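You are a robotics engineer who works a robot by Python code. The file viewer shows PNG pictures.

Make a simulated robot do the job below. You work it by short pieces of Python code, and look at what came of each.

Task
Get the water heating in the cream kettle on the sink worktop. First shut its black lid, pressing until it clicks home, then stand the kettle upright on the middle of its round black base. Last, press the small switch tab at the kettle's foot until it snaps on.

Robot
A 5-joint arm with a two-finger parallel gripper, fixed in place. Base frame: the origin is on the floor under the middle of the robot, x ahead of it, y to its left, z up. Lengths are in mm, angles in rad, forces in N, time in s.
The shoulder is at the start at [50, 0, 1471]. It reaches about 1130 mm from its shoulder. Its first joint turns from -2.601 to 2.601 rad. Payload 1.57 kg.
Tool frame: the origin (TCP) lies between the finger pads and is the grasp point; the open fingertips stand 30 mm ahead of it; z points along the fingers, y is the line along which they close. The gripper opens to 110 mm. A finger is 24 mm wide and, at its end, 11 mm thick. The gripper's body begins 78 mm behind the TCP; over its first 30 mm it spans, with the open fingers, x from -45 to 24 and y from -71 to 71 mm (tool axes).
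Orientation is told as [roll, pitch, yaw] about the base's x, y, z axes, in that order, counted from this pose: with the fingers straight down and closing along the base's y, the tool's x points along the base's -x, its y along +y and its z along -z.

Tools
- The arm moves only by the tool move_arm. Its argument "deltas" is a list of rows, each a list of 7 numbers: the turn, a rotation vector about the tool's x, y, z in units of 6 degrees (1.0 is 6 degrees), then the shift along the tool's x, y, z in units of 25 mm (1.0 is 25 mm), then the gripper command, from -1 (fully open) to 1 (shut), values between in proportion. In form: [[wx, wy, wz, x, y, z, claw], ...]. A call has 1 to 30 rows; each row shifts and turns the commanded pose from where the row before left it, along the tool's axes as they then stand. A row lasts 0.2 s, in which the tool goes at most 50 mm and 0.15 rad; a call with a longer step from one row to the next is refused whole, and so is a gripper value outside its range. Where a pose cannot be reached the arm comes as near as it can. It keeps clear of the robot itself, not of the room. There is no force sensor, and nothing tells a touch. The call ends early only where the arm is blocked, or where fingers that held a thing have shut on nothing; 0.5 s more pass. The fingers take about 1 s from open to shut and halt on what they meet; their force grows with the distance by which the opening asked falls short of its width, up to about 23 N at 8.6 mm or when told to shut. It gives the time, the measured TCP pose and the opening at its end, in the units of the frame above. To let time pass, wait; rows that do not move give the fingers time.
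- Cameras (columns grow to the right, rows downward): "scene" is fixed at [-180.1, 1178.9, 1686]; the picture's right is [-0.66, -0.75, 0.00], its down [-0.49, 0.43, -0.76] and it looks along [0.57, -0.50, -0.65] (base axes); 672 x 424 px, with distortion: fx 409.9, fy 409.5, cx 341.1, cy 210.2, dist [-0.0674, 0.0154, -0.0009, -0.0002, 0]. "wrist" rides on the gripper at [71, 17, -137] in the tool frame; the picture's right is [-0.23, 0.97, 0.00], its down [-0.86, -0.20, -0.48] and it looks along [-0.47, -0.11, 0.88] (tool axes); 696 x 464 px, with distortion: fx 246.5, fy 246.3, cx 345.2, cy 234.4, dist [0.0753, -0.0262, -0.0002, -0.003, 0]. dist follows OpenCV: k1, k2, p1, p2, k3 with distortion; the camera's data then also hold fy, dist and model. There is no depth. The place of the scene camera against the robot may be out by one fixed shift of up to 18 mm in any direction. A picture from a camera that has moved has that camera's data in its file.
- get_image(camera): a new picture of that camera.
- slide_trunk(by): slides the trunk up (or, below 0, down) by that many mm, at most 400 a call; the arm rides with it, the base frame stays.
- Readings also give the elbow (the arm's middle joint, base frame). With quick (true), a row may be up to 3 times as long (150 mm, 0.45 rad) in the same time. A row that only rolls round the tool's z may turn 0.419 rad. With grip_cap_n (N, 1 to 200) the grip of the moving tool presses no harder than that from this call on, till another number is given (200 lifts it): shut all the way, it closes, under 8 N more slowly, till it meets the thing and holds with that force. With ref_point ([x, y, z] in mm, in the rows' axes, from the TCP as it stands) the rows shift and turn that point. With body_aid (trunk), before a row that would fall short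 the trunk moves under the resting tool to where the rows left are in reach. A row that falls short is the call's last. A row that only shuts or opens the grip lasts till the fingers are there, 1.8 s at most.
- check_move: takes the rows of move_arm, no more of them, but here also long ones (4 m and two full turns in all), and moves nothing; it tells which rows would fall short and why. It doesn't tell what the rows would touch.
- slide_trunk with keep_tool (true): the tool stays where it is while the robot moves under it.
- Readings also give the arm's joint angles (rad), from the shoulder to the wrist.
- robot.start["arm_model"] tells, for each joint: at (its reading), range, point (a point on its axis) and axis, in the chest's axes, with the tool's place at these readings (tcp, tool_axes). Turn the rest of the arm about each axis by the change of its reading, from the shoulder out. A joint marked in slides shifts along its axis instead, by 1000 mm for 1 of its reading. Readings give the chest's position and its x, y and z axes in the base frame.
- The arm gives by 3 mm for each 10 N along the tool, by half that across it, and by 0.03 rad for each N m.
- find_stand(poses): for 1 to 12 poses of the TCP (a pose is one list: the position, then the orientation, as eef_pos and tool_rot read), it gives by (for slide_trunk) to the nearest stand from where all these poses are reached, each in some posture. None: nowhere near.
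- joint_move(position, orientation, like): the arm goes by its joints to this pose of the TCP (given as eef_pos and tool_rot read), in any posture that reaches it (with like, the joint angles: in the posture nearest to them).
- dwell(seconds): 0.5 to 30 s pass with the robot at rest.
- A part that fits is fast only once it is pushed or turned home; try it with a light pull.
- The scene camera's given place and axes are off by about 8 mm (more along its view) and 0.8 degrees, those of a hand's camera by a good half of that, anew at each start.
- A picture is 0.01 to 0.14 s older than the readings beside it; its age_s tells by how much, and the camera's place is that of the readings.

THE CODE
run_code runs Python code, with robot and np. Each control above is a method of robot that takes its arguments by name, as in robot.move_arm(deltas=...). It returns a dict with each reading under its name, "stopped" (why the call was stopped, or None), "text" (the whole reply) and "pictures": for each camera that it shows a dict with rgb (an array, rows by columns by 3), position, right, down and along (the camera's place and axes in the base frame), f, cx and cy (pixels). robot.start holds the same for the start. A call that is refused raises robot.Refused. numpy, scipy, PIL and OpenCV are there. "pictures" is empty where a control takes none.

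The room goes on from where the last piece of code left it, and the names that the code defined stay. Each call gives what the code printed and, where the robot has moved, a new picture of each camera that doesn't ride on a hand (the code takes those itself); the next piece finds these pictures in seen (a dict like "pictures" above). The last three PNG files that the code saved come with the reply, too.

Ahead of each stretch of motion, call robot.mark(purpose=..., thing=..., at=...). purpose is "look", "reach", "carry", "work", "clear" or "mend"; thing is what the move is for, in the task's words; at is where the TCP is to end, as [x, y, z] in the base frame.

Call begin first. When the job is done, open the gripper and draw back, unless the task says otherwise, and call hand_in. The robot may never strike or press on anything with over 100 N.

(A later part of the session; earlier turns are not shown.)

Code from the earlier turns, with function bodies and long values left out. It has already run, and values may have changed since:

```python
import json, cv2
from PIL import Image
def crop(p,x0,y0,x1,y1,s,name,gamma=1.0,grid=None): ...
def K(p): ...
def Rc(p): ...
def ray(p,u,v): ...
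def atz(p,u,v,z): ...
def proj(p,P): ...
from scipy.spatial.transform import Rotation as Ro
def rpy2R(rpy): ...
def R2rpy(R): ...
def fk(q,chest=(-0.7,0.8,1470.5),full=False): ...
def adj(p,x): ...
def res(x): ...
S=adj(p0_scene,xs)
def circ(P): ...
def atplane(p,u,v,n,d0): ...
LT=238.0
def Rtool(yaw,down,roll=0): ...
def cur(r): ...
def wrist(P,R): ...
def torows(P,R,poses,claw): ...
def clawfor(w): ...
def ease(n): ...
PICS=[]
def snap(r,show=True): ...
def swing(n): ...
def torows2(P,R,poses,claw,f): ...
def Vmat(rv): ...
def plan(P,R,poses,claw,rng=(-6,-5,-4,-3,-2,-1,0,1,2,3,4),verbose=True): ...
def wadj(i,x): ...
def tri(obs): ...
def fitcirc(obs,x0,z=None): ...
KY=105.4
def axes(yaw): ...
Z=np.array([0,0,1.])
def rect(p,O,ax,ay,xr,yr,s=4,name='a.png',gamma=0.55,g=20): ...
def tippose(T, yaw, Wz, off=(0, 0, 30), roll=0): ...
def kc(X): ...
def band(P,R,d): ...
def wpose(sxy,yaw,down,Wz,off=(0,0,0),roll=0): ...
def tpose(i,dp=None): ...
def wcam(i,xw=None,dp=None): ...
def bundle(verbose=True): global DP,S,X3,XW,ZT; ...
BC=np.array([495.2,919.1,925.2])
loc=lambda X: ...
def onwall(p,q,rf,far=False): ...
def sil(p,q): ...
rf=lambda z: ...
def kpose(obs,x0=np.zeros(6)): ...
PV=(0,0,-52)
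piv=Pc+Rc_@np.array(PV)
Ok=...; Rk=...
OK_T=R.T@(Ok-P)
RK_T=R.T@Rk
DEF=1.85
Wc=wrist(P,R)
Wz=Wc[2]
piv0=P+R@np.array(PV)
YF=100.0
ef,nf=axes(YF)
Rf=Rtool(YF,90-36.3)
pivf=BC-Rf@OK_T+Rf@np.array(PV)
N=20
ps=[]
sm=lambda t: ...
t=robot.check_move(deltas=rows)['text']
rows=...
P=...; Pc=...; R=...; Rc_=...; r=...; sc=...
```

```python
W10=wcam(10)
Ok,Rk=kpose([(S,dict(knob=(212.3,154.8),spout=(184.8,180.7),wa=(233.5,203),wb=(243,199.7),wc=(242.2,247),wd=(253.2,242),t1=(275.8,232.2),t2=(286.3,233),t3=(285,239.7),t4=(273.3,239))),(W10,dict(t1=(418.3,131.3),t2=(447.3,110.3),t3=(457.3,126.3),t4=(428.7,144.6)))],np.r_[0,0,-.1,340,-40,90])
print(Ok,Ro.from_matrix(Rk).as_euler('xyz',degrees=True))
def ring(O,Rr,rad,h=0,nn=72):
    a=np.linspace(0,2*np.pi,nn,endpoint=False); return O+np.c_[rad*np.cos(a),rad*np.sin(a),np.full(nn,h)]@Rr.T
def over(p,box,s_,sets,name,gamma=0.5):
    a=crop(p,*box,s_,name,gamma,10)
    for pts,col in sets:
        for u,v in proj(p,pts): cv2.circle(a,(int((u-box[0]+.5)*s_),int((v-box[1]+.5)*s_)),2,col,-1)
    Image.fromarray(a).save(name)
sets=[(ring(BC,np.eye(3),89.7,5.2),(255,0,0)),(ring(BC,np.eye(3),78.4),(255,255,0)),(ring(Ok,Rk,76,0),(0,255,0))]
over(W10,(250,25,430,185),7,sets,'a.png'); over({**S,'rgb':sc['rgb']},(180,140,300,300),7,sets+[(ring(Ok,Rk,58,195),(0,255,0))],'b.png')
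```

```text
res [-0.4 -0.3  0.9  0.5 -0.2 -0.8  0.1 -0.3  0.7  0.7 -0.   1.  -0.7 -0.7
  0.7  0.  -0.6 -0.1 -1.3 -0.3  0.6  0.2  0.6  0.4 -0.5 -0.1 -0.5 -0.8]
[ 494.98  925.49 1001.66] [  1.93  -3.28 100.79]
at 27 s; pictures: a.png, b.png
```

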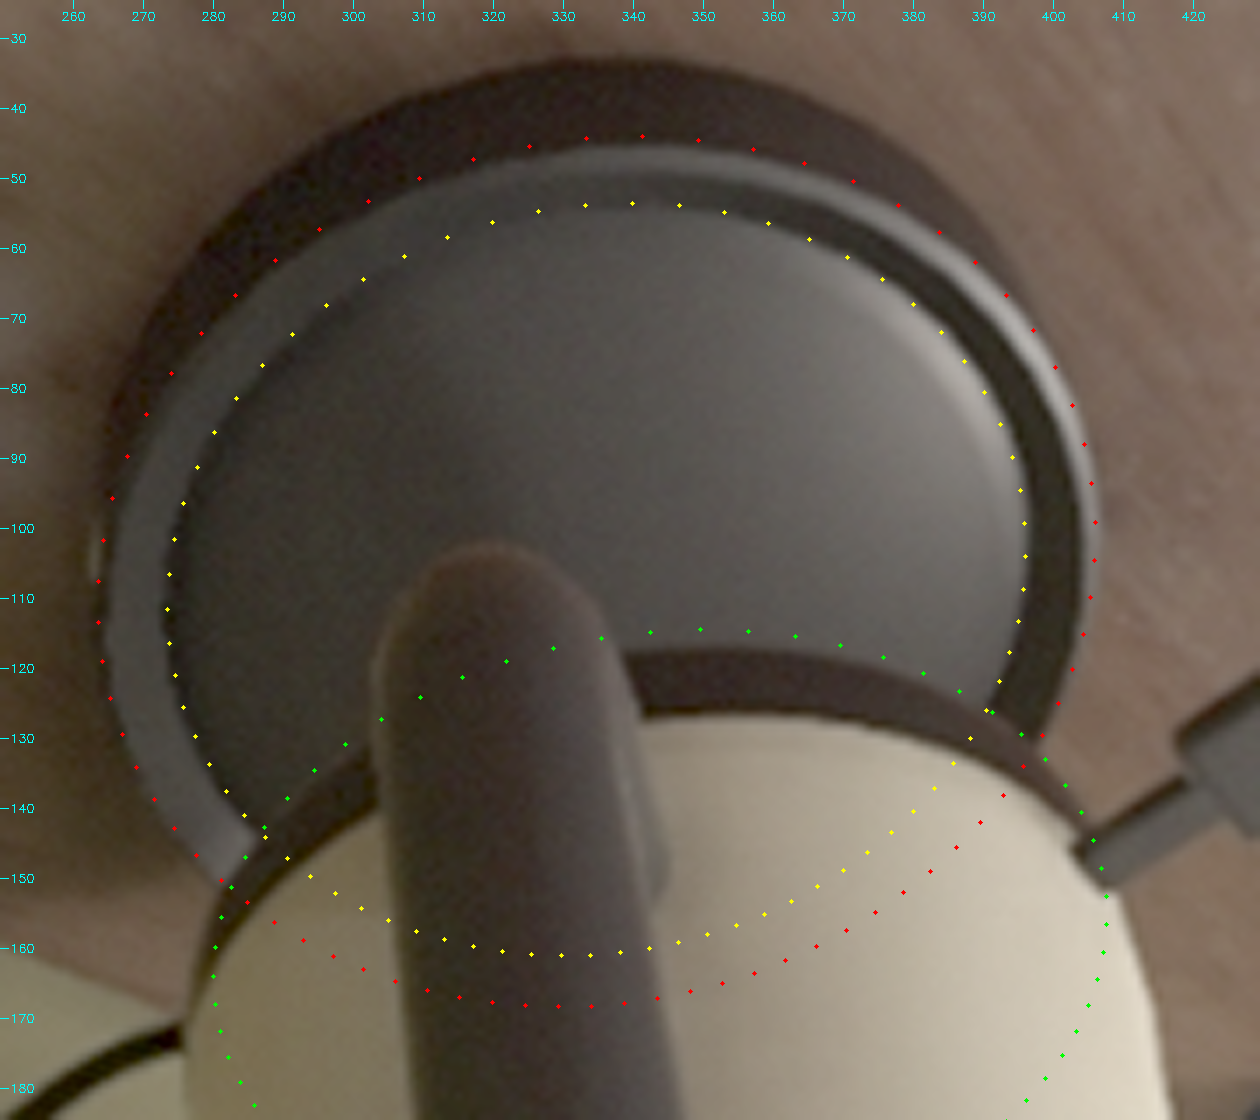

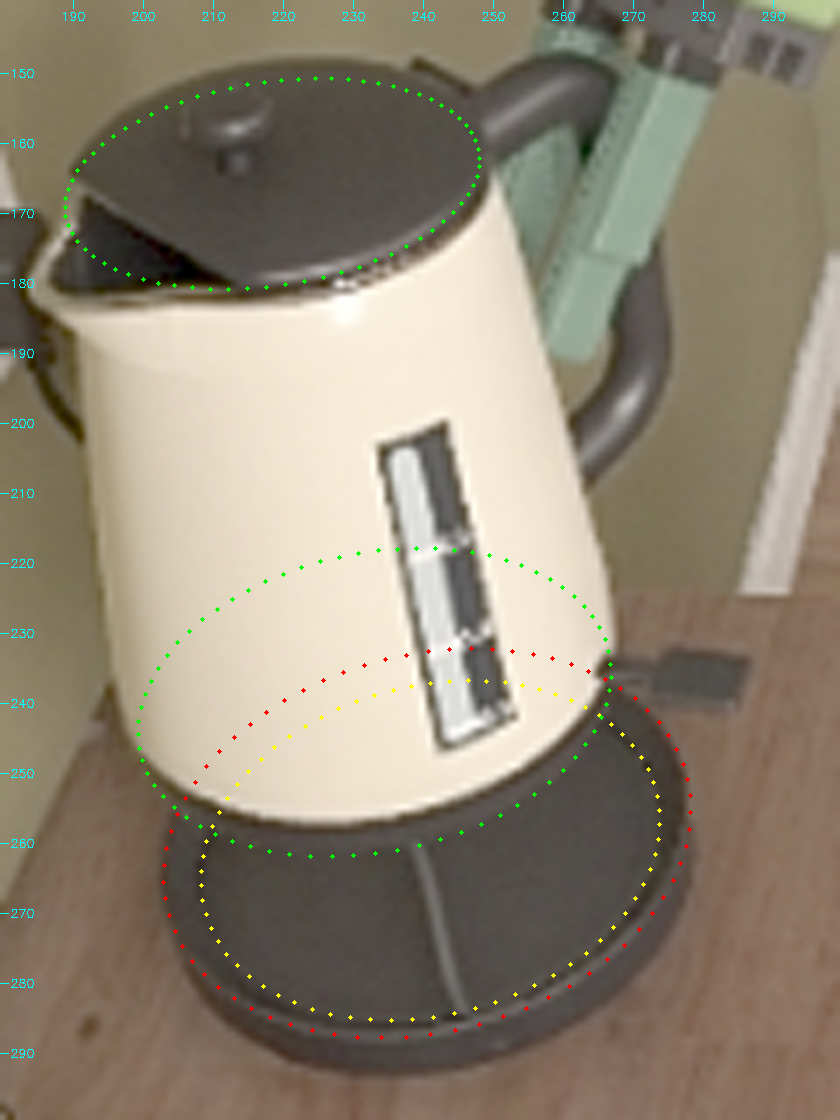

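```python
P,R=cur(r); Wm=wrist(P,R)
Rm=Rtool(YF,90-36.2); Pm,_=wpose(BC+np.array([0,-0.5,0]),YF,90-36.2,Wm[2],OK_T)
dW=wrist(Pm,Rm)-Wm; print(dW)
Rn=Rm@R.T@Rc_; Pn=wrist(Pc,Rc_)+dW+Rn[:,2]*LT
Rh=Ro.from_rotvec(Ro.from_matrix(Rn@Rc_.T).as_rotvec()/2).as_matrix()@Rc_
rows=torows(Pc,Rc_,[((Pc+Pn)/2,Rh),(Pn,Rn)],1); t=robot.check_move(deltas=rows)['text']; print(t)
r=robot.move_arm(deltas=rows); Pc,Rc_=Pn,Rn
P,R=cur(r); O=P+R@OK_T; print(O,Ro.from_matrix(R@RK_T).as_euler('xyz',degrees=True))
if np.linalg.norm((O-BC)[:2])<3.5:
    dz=float(BC[2]+7-O[2]); r=robot.slide_trunk(by=dz); Pc=Pc+Z*dz; print(r['text'])
w,sc=snap(r,False); i=len(PICS)-1
P,R=cur(r); O=P+R@OK_T; Rk=R@RK_T; print(O,Ro.from_matrix(Rk).as_euler('xyz',degrees=True))
sets=[(ring(BC,np.eye(3),89.7,5.2),(255,0,0)),(ring(O,Rk,76,0),(0,255,0))]
over(wcam(i),(250,85,470,225),6,sets,'a.png'); over({**S,'rgb':sc['rgb']},(160,140,310,300),7,sets,'b.png')
```

```text
[-3.18  6.23  0.  ]
every row is in reach
[494.87 917.65 992.48] [ 0.42  0.14 99.78]
t: 29.8
eef_pos: [510.3, 825.9, 1063.1]
tool_rot: [-0.002, -0.635, 1.744]
width: 23.9
joint angles: [-0.956, 0.0, 0.0, 0.319, 0.482, -1.138, -0.897]
elbow: [476.0, 603.5, 1253.8]
trunk travel left (down, up): [-750.0, 220.0]
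chest position: [1.2, 1.1, 1254.0]
chest axes: [[1.0, 0.0, -0.0004], [0.0, 1.0, -0.0011], [0.0004, 0.0011, 1.0]]
pic 11
[493.58 917.93 935.56] [ 0.56 -0.09 99.65]
at 30 s; pictures: scene, a.png, b.png
```

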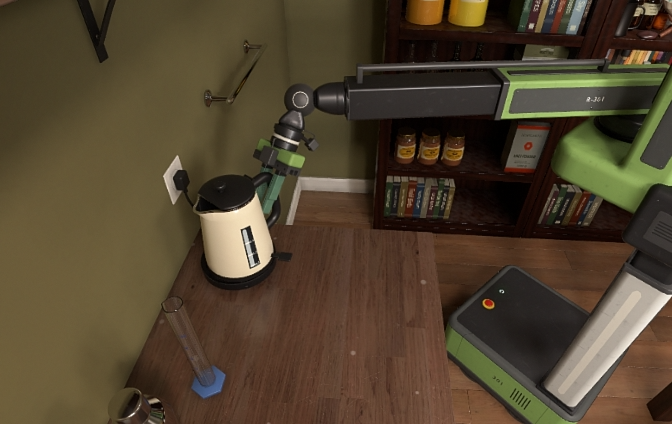

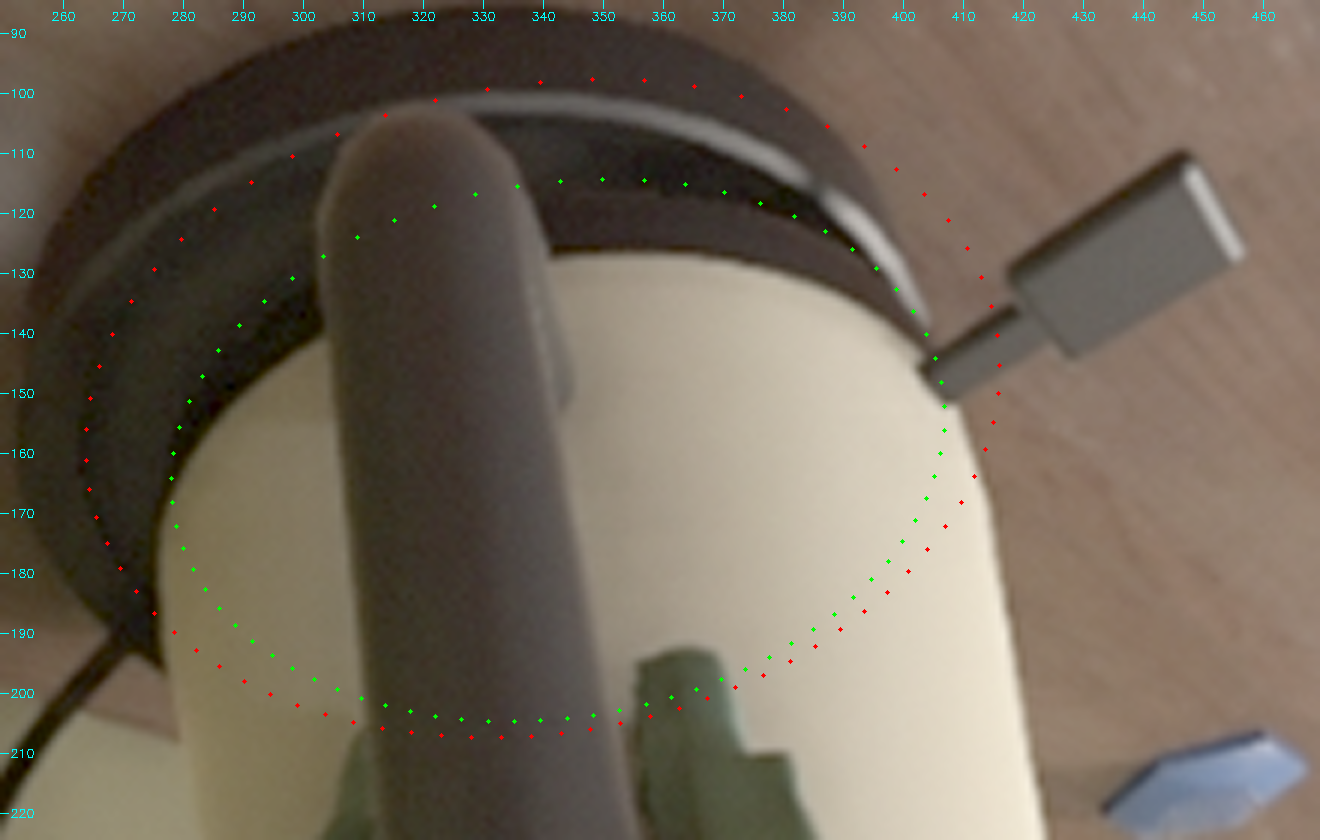

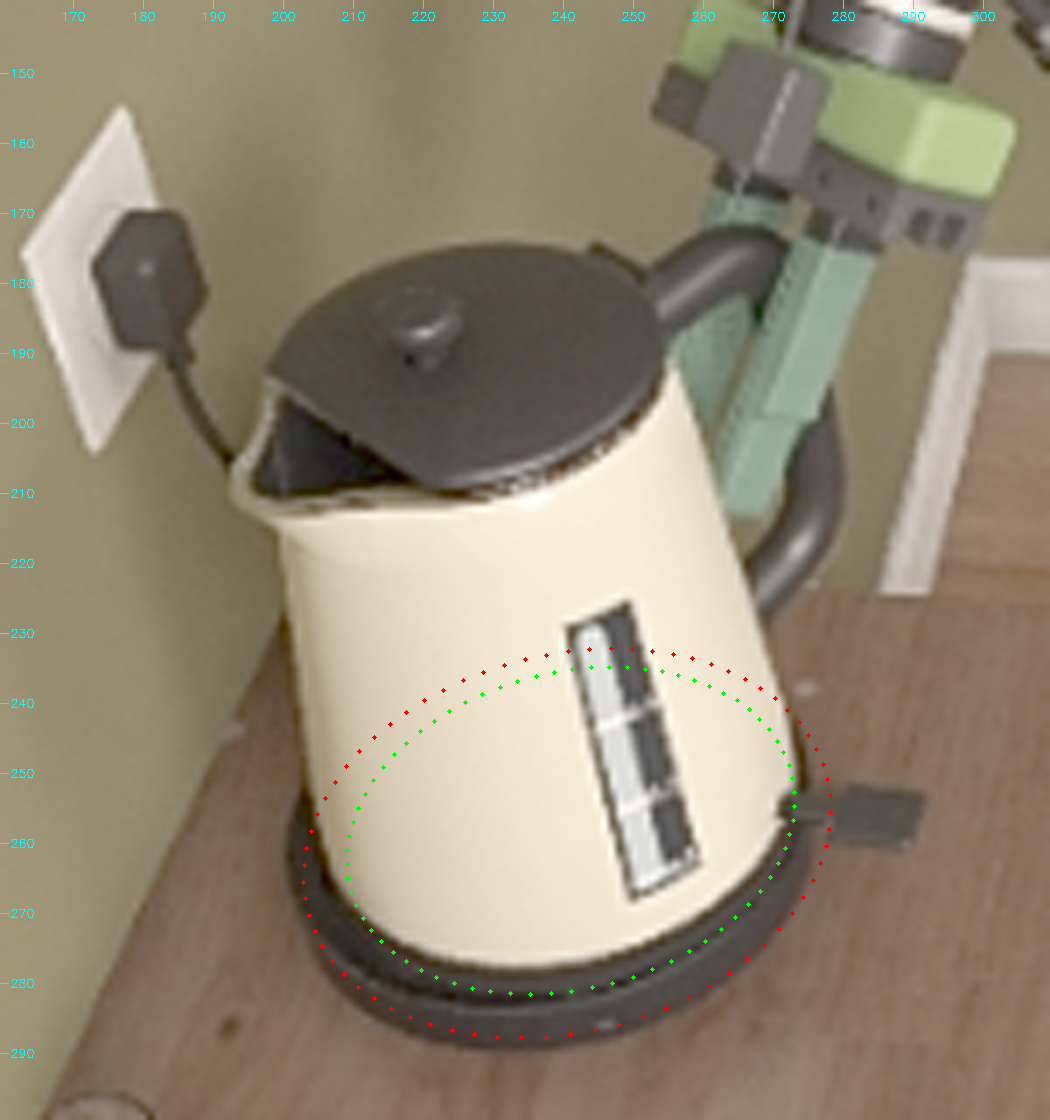

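```python
crop(PICS[11]['w'],0,0,696,464,2,'w.png',0.55,50)
a=crop(PICS[10]['w'],170,20,430,310,3,'a.png',0.45,20); b=crop(PICS[11]['w'],170,60,430,350,3,'a.png',0.45,20); Image.fromarray(np.hstack([a,b])).save('a.png')
crop(PICS[11]['s'],170,220,300,305,10,'b.png',0.45,10)
W11=wcam(11)
print(fitcirc([(W11,[(253,155),(260,135),(280,117),(300,106),(340,99.5),(365,104.5),(387,114.5),(400,130),(258,177)])],[500,920,90,930],930.4))
```

```text
(array([507.09, 919.67,  89.38, 930.  ]), np.float64(0.8550431877046094))
at 30 s; pictures: w.png, a.png, b.png
```

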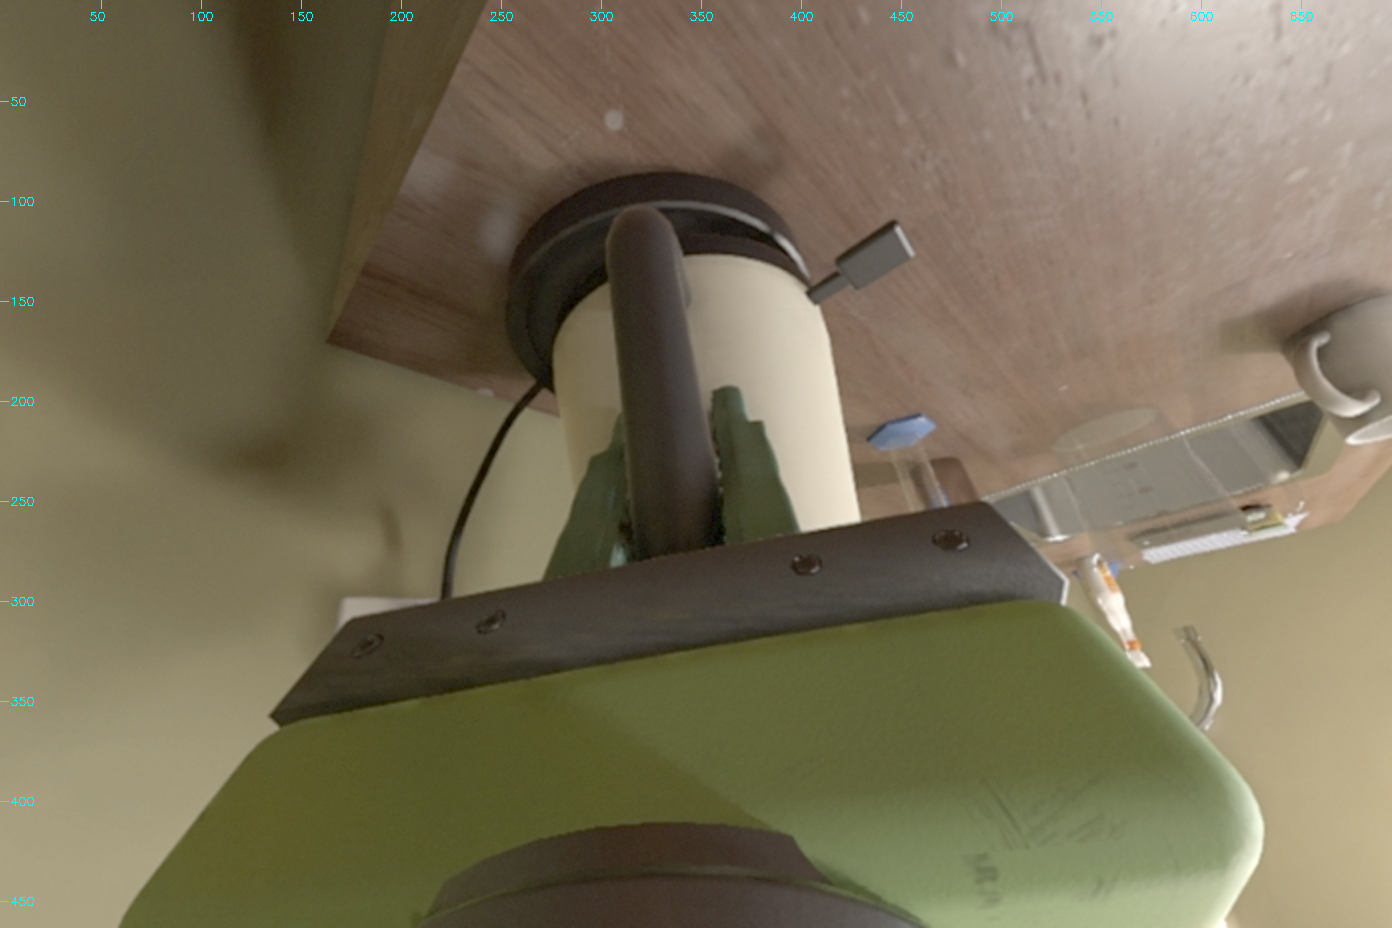

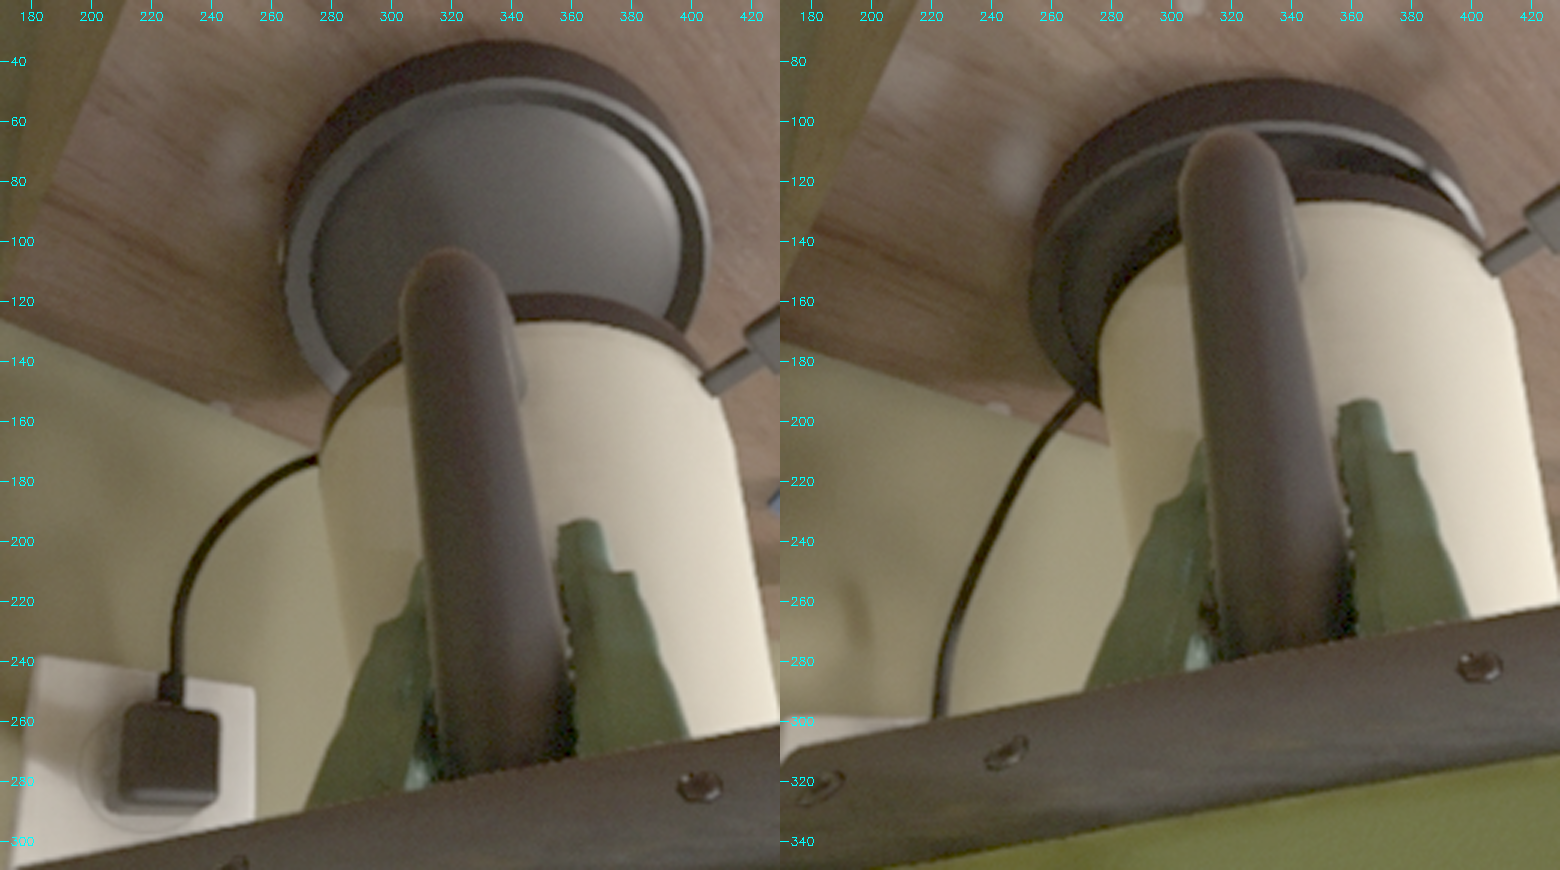

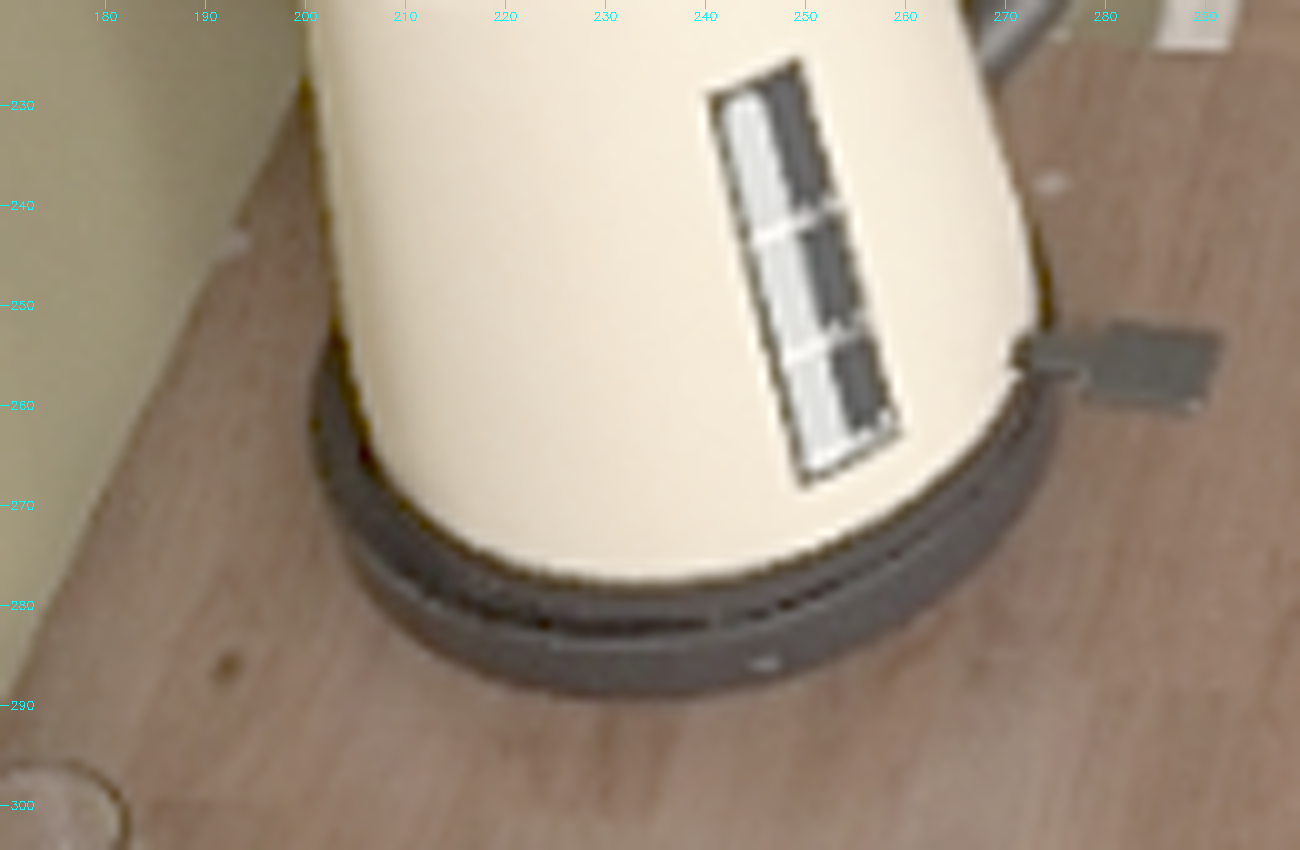

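```python
P,R=cur(r)
robot.mark(purpose='mend',thing='cream kettle, off the cord of its base',at=[float(v) for v in P+Z*55])
r=robot.slide_trunk(by=55); Pc=Pc+Z*55; print(r['text']); w,sc=snap(r)
P,R=cur(r); O=P+R@OK_T; print(O)
a=crop(PICS[10]['s'],160,150,300,305,5,'a.png',0.5,10); b=crop(sc,160,150,300,305,5,'a.png',0.5,10); Image.fromarray(np.hstack([a,b])).save('a.png')
```

```text
t: 31.0
eef_pos: [510.6, 826.5, 1115.1]
tool_rot: [-0.006, -0.626, 1.745]
width: 23.9
joint angles: [-0.958, 0.0, 0.0, 0.319, 0.469, -1.138, -0.888]
elbow: [474.6, 603.5, 1308.3]
trunk travel left (down, up): [-805.0, 165.0]
chest position: [0.9, 1.7, 1307.8]
chest axes: [[1.0, 0.0, -0.0005], [0.0, 1.0, -0.0012], [0.0005, 0.0012, 1.0]]
pic 12
[494.61 917.49 986.72]
at 31 s; pictures: scene, w.png, a.png
```

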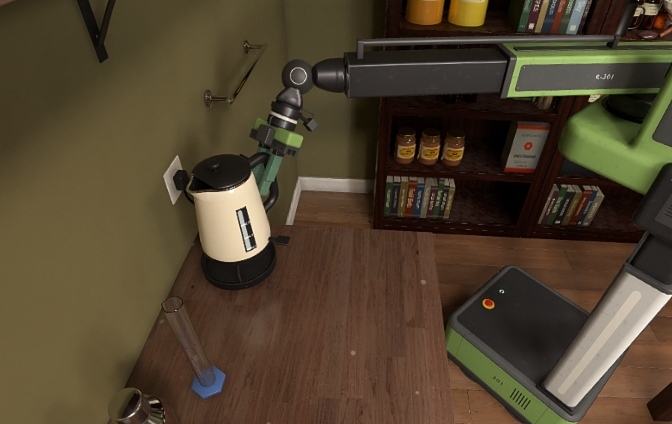

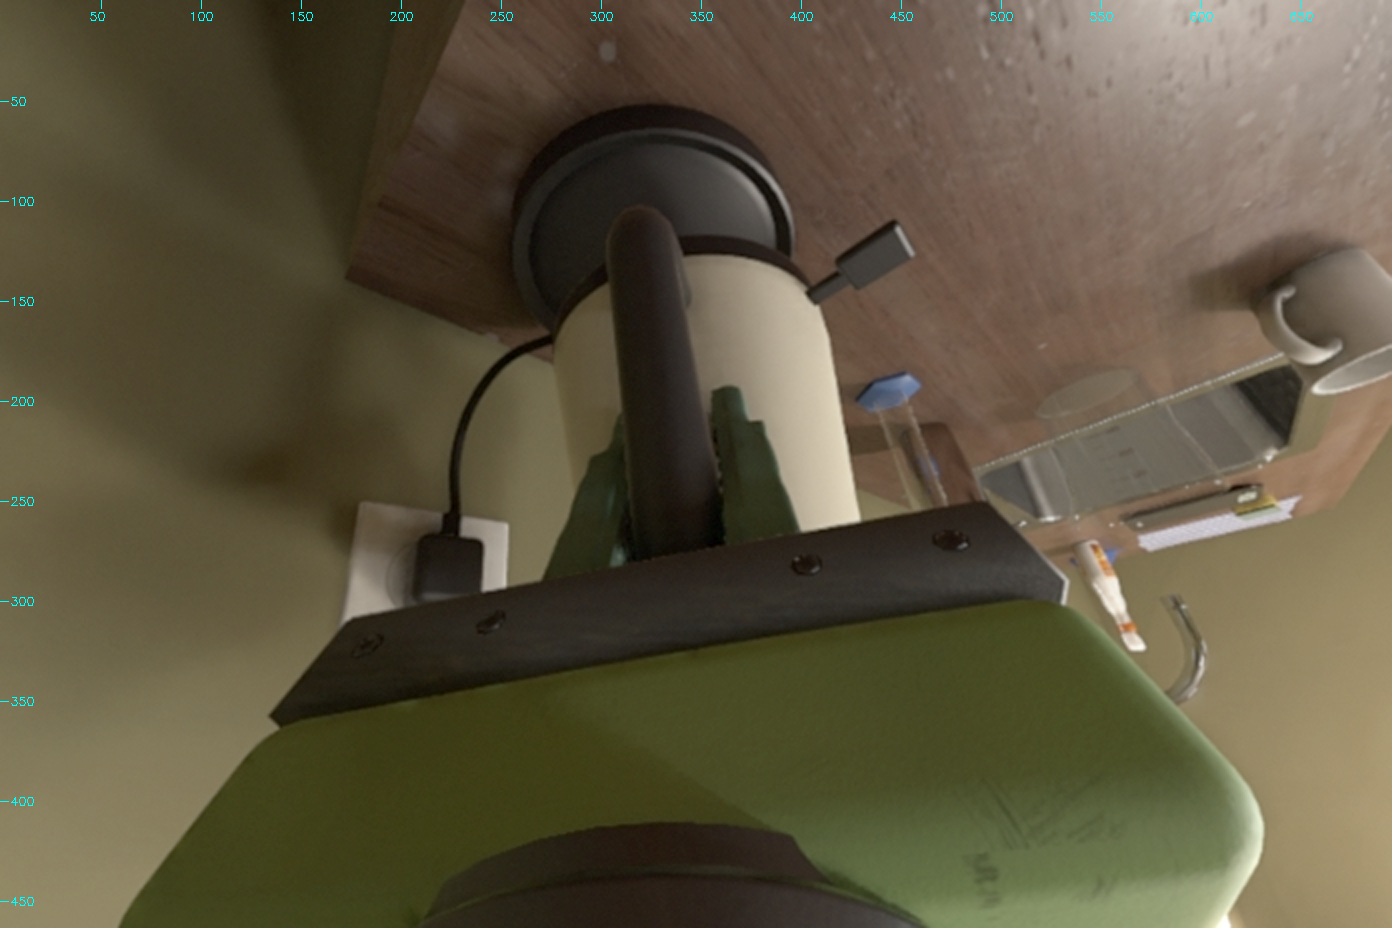

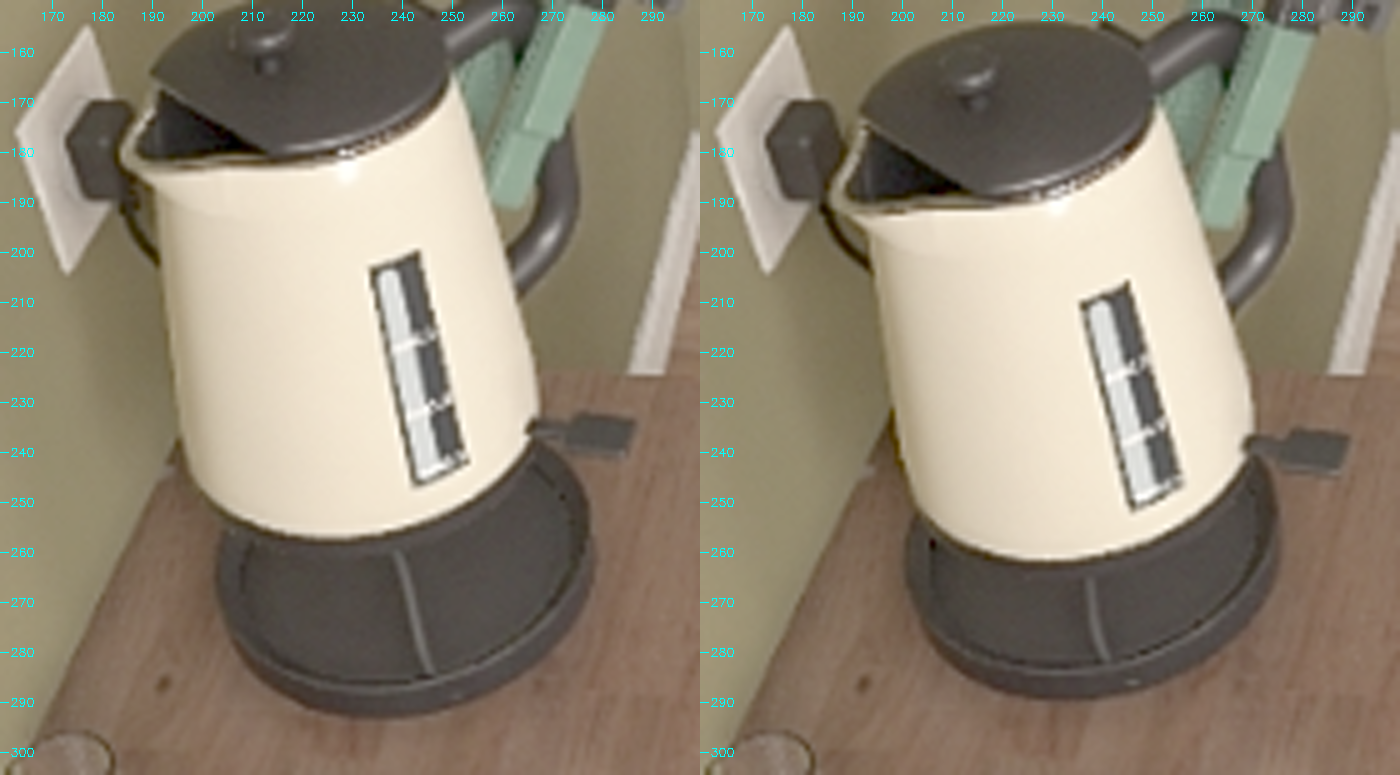

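```python
W12=wcam(12)
BC2=np.array([507.1,919.7,925.2])
def shift(d,n_,claw=1,rng=range(-6,5)):
    global Pc,r
    ps=[(Pc+np.array(d)*t,Rc_) for t in (sm(np.arange(1,n_+1)/n_) if n_>3 else np.arange(1,n_+1)/n_)]
    rows=torows(Pc,Rc_,ps,claw); t=robot.check_move(deltas=rows)['text']
    if 'every' not in t: print(t); rows=plan(Pc,Rc_,ps,claw,rng)
    r=robot.move_arm(deltas=rows); Pc=ps[-1][0]; print(r['stopped'],r['eef_pos'],np.degrees(r['tool_rot']),r['width'],r['chest position'],r['chest axes'][1])
def kstate():
    P,R=cur(r); O=P+R@OK_T; Rk=R@RK_T; print('foot',O,Ro.from_matrix(Rk).as_euler('xyz',degrees=True)); return O,Rk
O,Rk=kstate(); tgt=BC2-axes(105)[0]*105; d=np.r_[(tgt-O)[:2],0]
robot.mark(purpose='mend',thing='cream kettle, beside the cord of its base',at=[float(v) for v in P+d-Z*50])
shift(d,8); O,Rk=kstate(); w,sc=snap(r)
crop(sc,160,140,330,305,6,'a.png',0.5,10)
```

```text
foot [494.61 917.49 986.72] [ 0.37  0.43 99.57]
None [540.2, 748.4, 1116.6] [ -0.34 -36.15 100.04] 23.9 [1.0, 1.6, 1307.8] [0.0, 1.0, -0.0011]
foot [524.01 840.01 988.68] [ 0.38  0.14 99.63]
pic 13
at 33 s; pictures: scene, w.png, a.png
```

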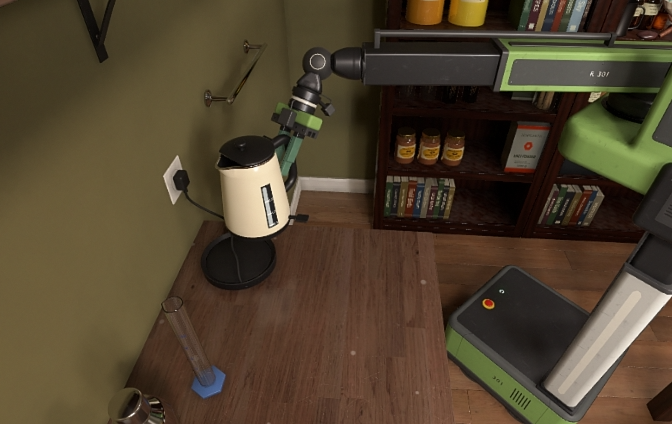

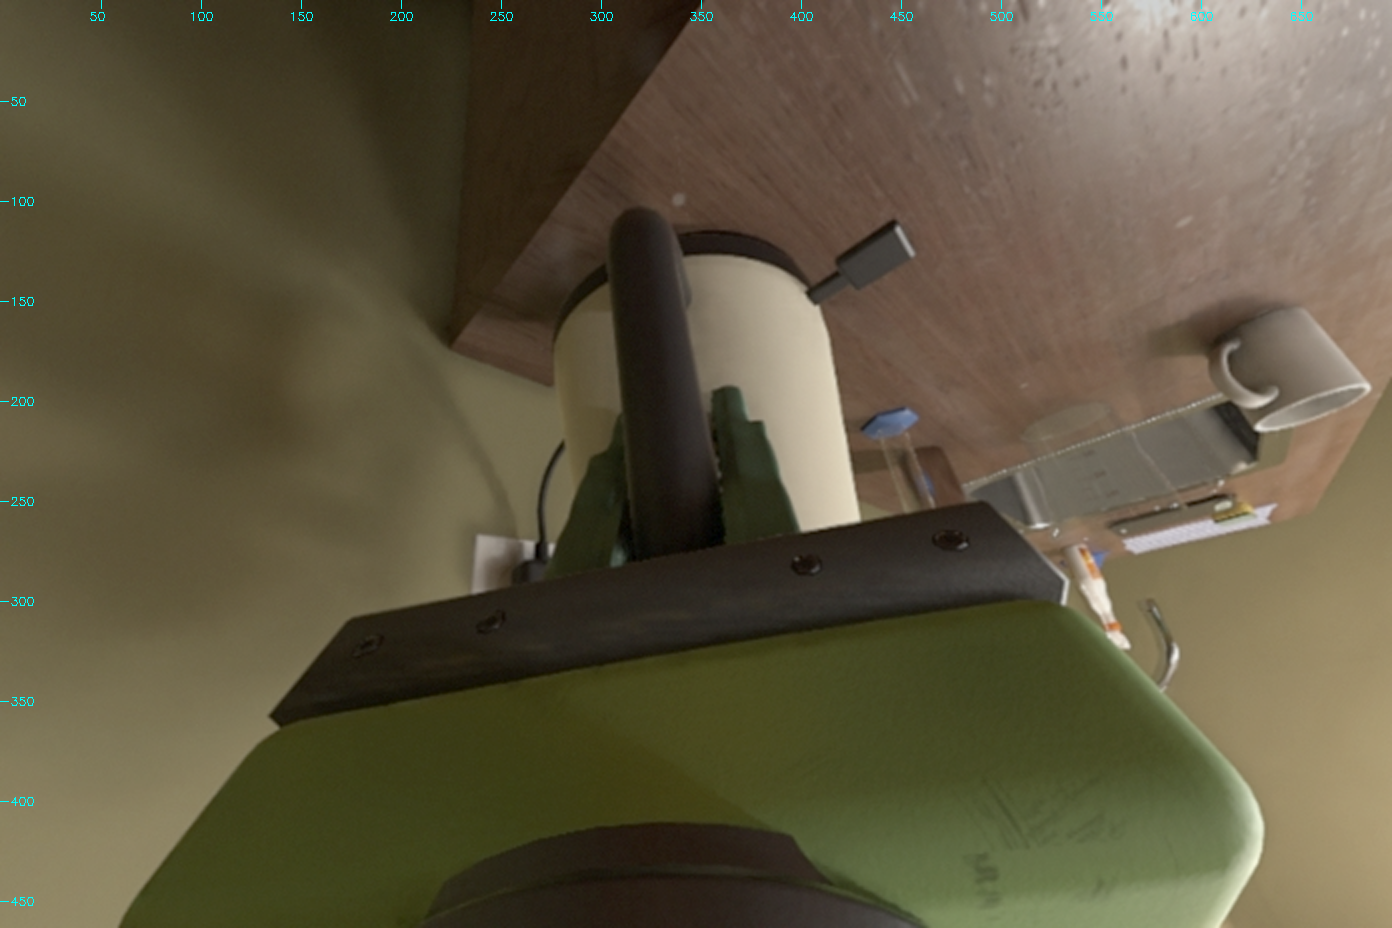

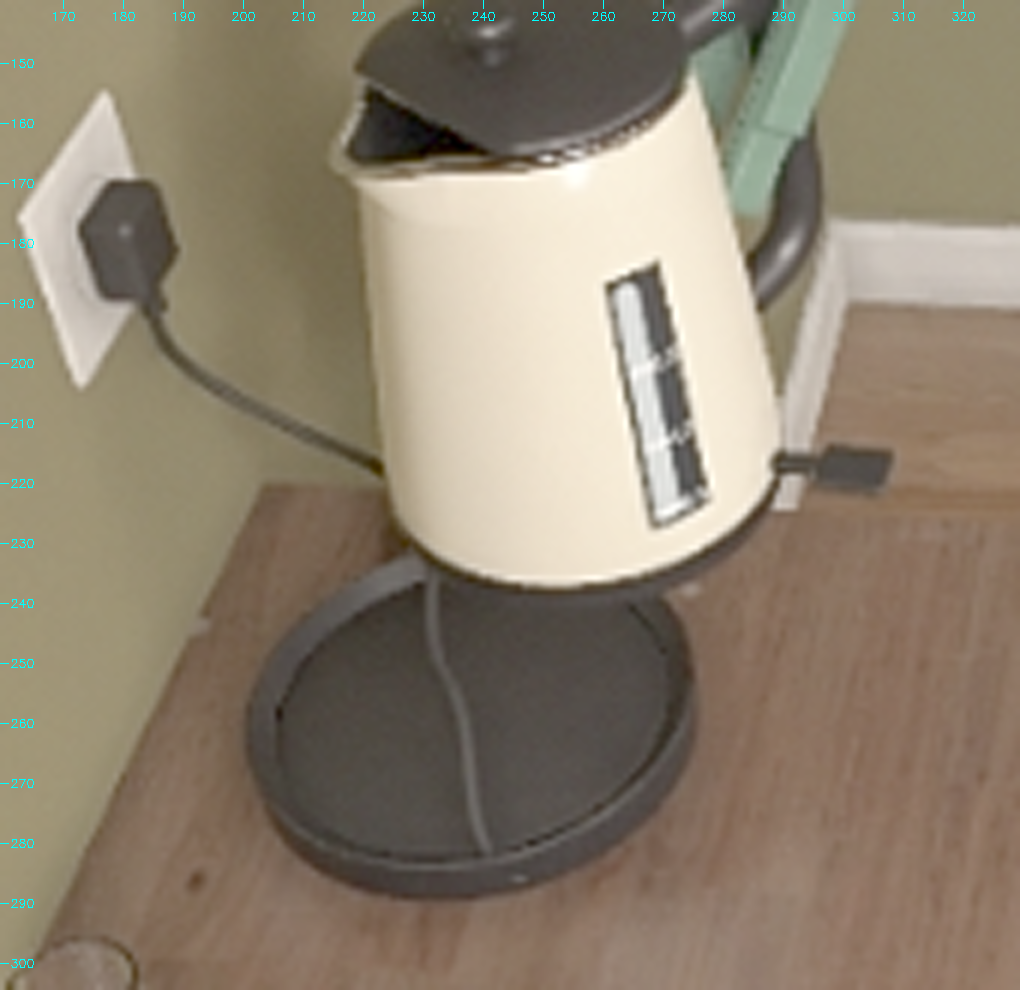

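```python
print(r['text']); print(d)
r2=robot.get_image(camera='scene'); print(r2['text'])
print(fitcirc([(S,[(200.3,260),(205,247),(215,237),(275,252),(269,268),(257,278),(241,283),(226,283.3),(212,279),(203,270)])],[500,920,90,930],930.4))
```

```text
t: 32.5
eef_pos: [540.2, 748.4, 1116.6]
tool_rot: [-0.006, -0.631, 1.746]
width: 23.9
joint angles: [-0.871, 0.0, 0.0, 0.278, 0.51, -1.178, -0.977]
elbow: [498.4, 531.2, 1308.6]
out of reach, approached as far as the arm can: row 6 (row 6: the arm can't take that pose from this posture; short by 10.0 mm and 0.0 rad)
joints allow a turn about the tool's z of: [3.84, -1.92]
trunk travel left (down, up): [-805.0, 165.0]
chest position: [1.0, 1.6, 1307.8]
chest axes: [[1.0, 0.0, -0.0006], [0.0, 1.0, -0.0011], [0.0006, 0.0011, 1.0]]
[ 39.66 -99.21   0.  ]
taken
(array([510.41, 917.16,  91.1 , 930.  ]), np.float64(2.237127941349513))
at 33 s; pictures: none, as the robot has not moved
```

```python
O,Rk=kstate()
r=robot.slide_trunk(by=float(935.0-O[2])); print(r['text']); O,Rk=kstate(); w,sc=snap(r,False)
crop(sc,160,140,330,305,6,'a.png',0.5,10)
P,R=cur(r); Pc=wrist(P,R)+Rc_[:,2]*LT
def band2(d,lo=-10,hi=10):
    ok=[float(dz) for dz in np.arange(lo,hi+.1,0.5) if (lambda t:'every' in t or 'another posture' in t)(robot.check_move(deltas=torows(Pc,Rc_,[(Pc+d+Z*dz,Rc_)],1))['text'])]
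    return (ok[0],ok[-1],len(ok)) if ok else None
print(band2(np.zeros(3)),band2(ef*100),band2(-ef*100),band2(nf*100),band2(-nf*100))
```

```text
foot [524.01 840.01 988.68] [ 0.38  0.14 99.63]
t: 33.8
eef_pos: [541.2, 748.8, 1062.2]
tool_rot: [-0.004, -0.633, 1.746]
width: 23.9
joint angles: [-0.871, 0.0, 0.0, 0.276, 0.511, -1.178, -0.977]
elbow: [496.3, 533.4, 1257.3]
trunk travel left (down, up): [-751.0, 219.0]
chest position: [0.7, 1.1, 1256.6]
chest axes: [[1.0, 0.0, -0.0006], [0.0, 1.0, -0.001], [0.0006, 0.001, 1.0]]
foot [524.66 840.6  934.47] [ 0.47  0.03 99.7 ]
pic 14
(-3.5, 3.0, 14) (-2.5, 3.0, 12) (-2.5, 3.0, 12) (-2.5, 3.0, 12) (-3.0, 2.5, 12)
at 34 s; pictures: scene, a.png
```

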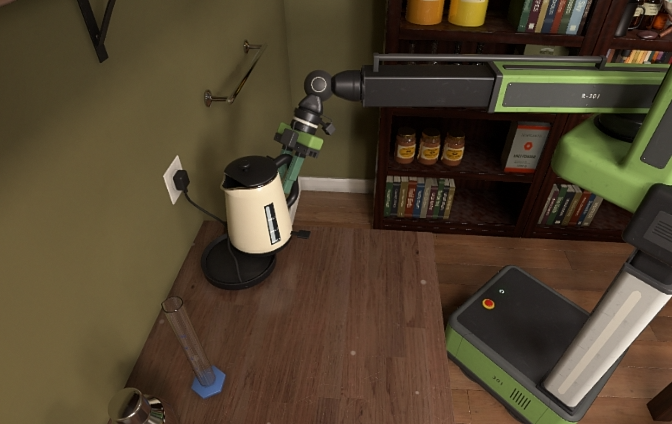

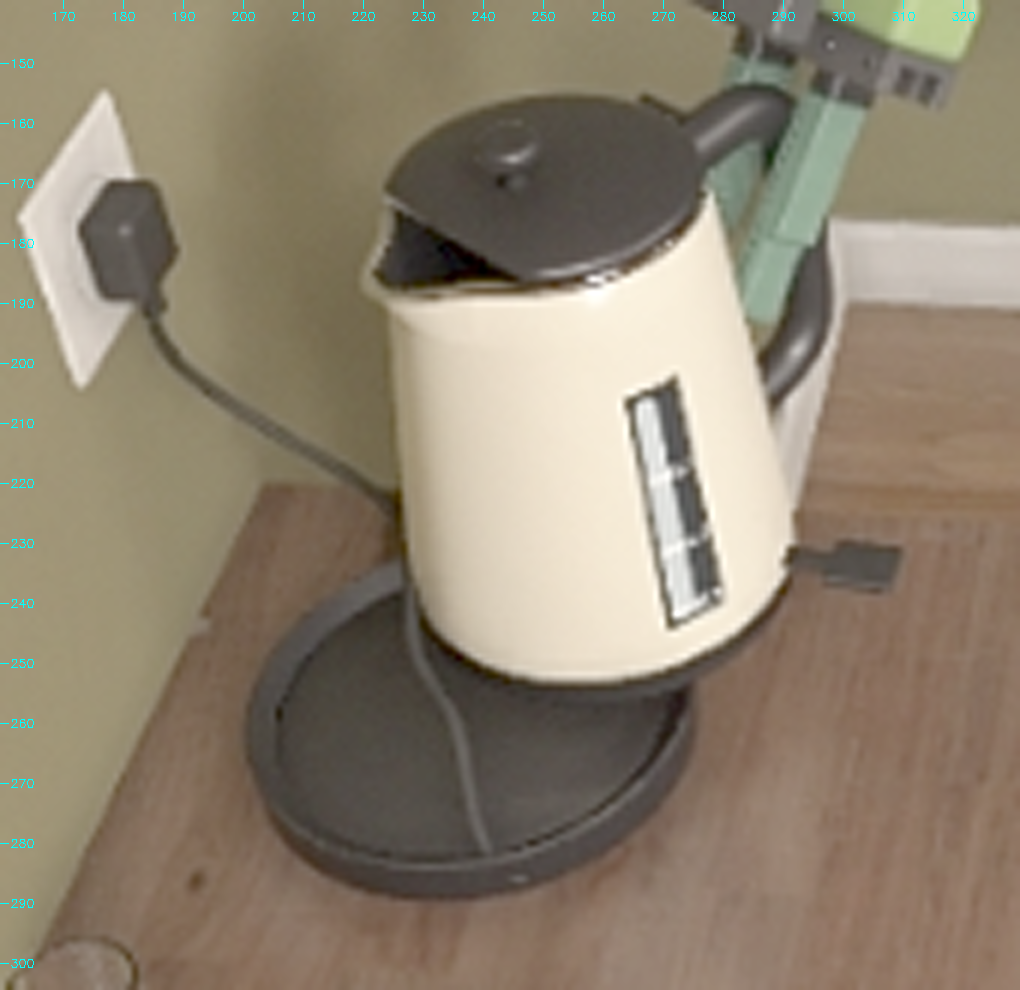

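```python
BC2=np.array([508.0,919.0,925.2])
O,Rk=kstate(); d=np.r_[(BC2-O)[:2],0]
robot.mark(purpose='carry',thing='cream kettle',at=[float(v) for v in P+d-Z*10])
shift(d*0.62,7); print([l for l in r['text'].split('\n') if 'reach' in l or 'block' in l]); O,Rk=kstate(); w,sc=snap(r)
crop(sc,160,140,330,305,6,'a.png',0.5,10)
```

```text
foot [524.66 840.6  934.47] [ 0.47  0.03 99.7 ]
None [530.1, 797.5, 1060.4] [  0.06 -36.27  99.87] 23.9 [1.0, 0.9, 1254.2] [0.0, 1.0, -0.0011]
[]
foot [513.05 889.21 932.67] [ 0.7   0.03 99.7 ]
pic 15
at 36 s; pictures: scene, w.png, a.png
```

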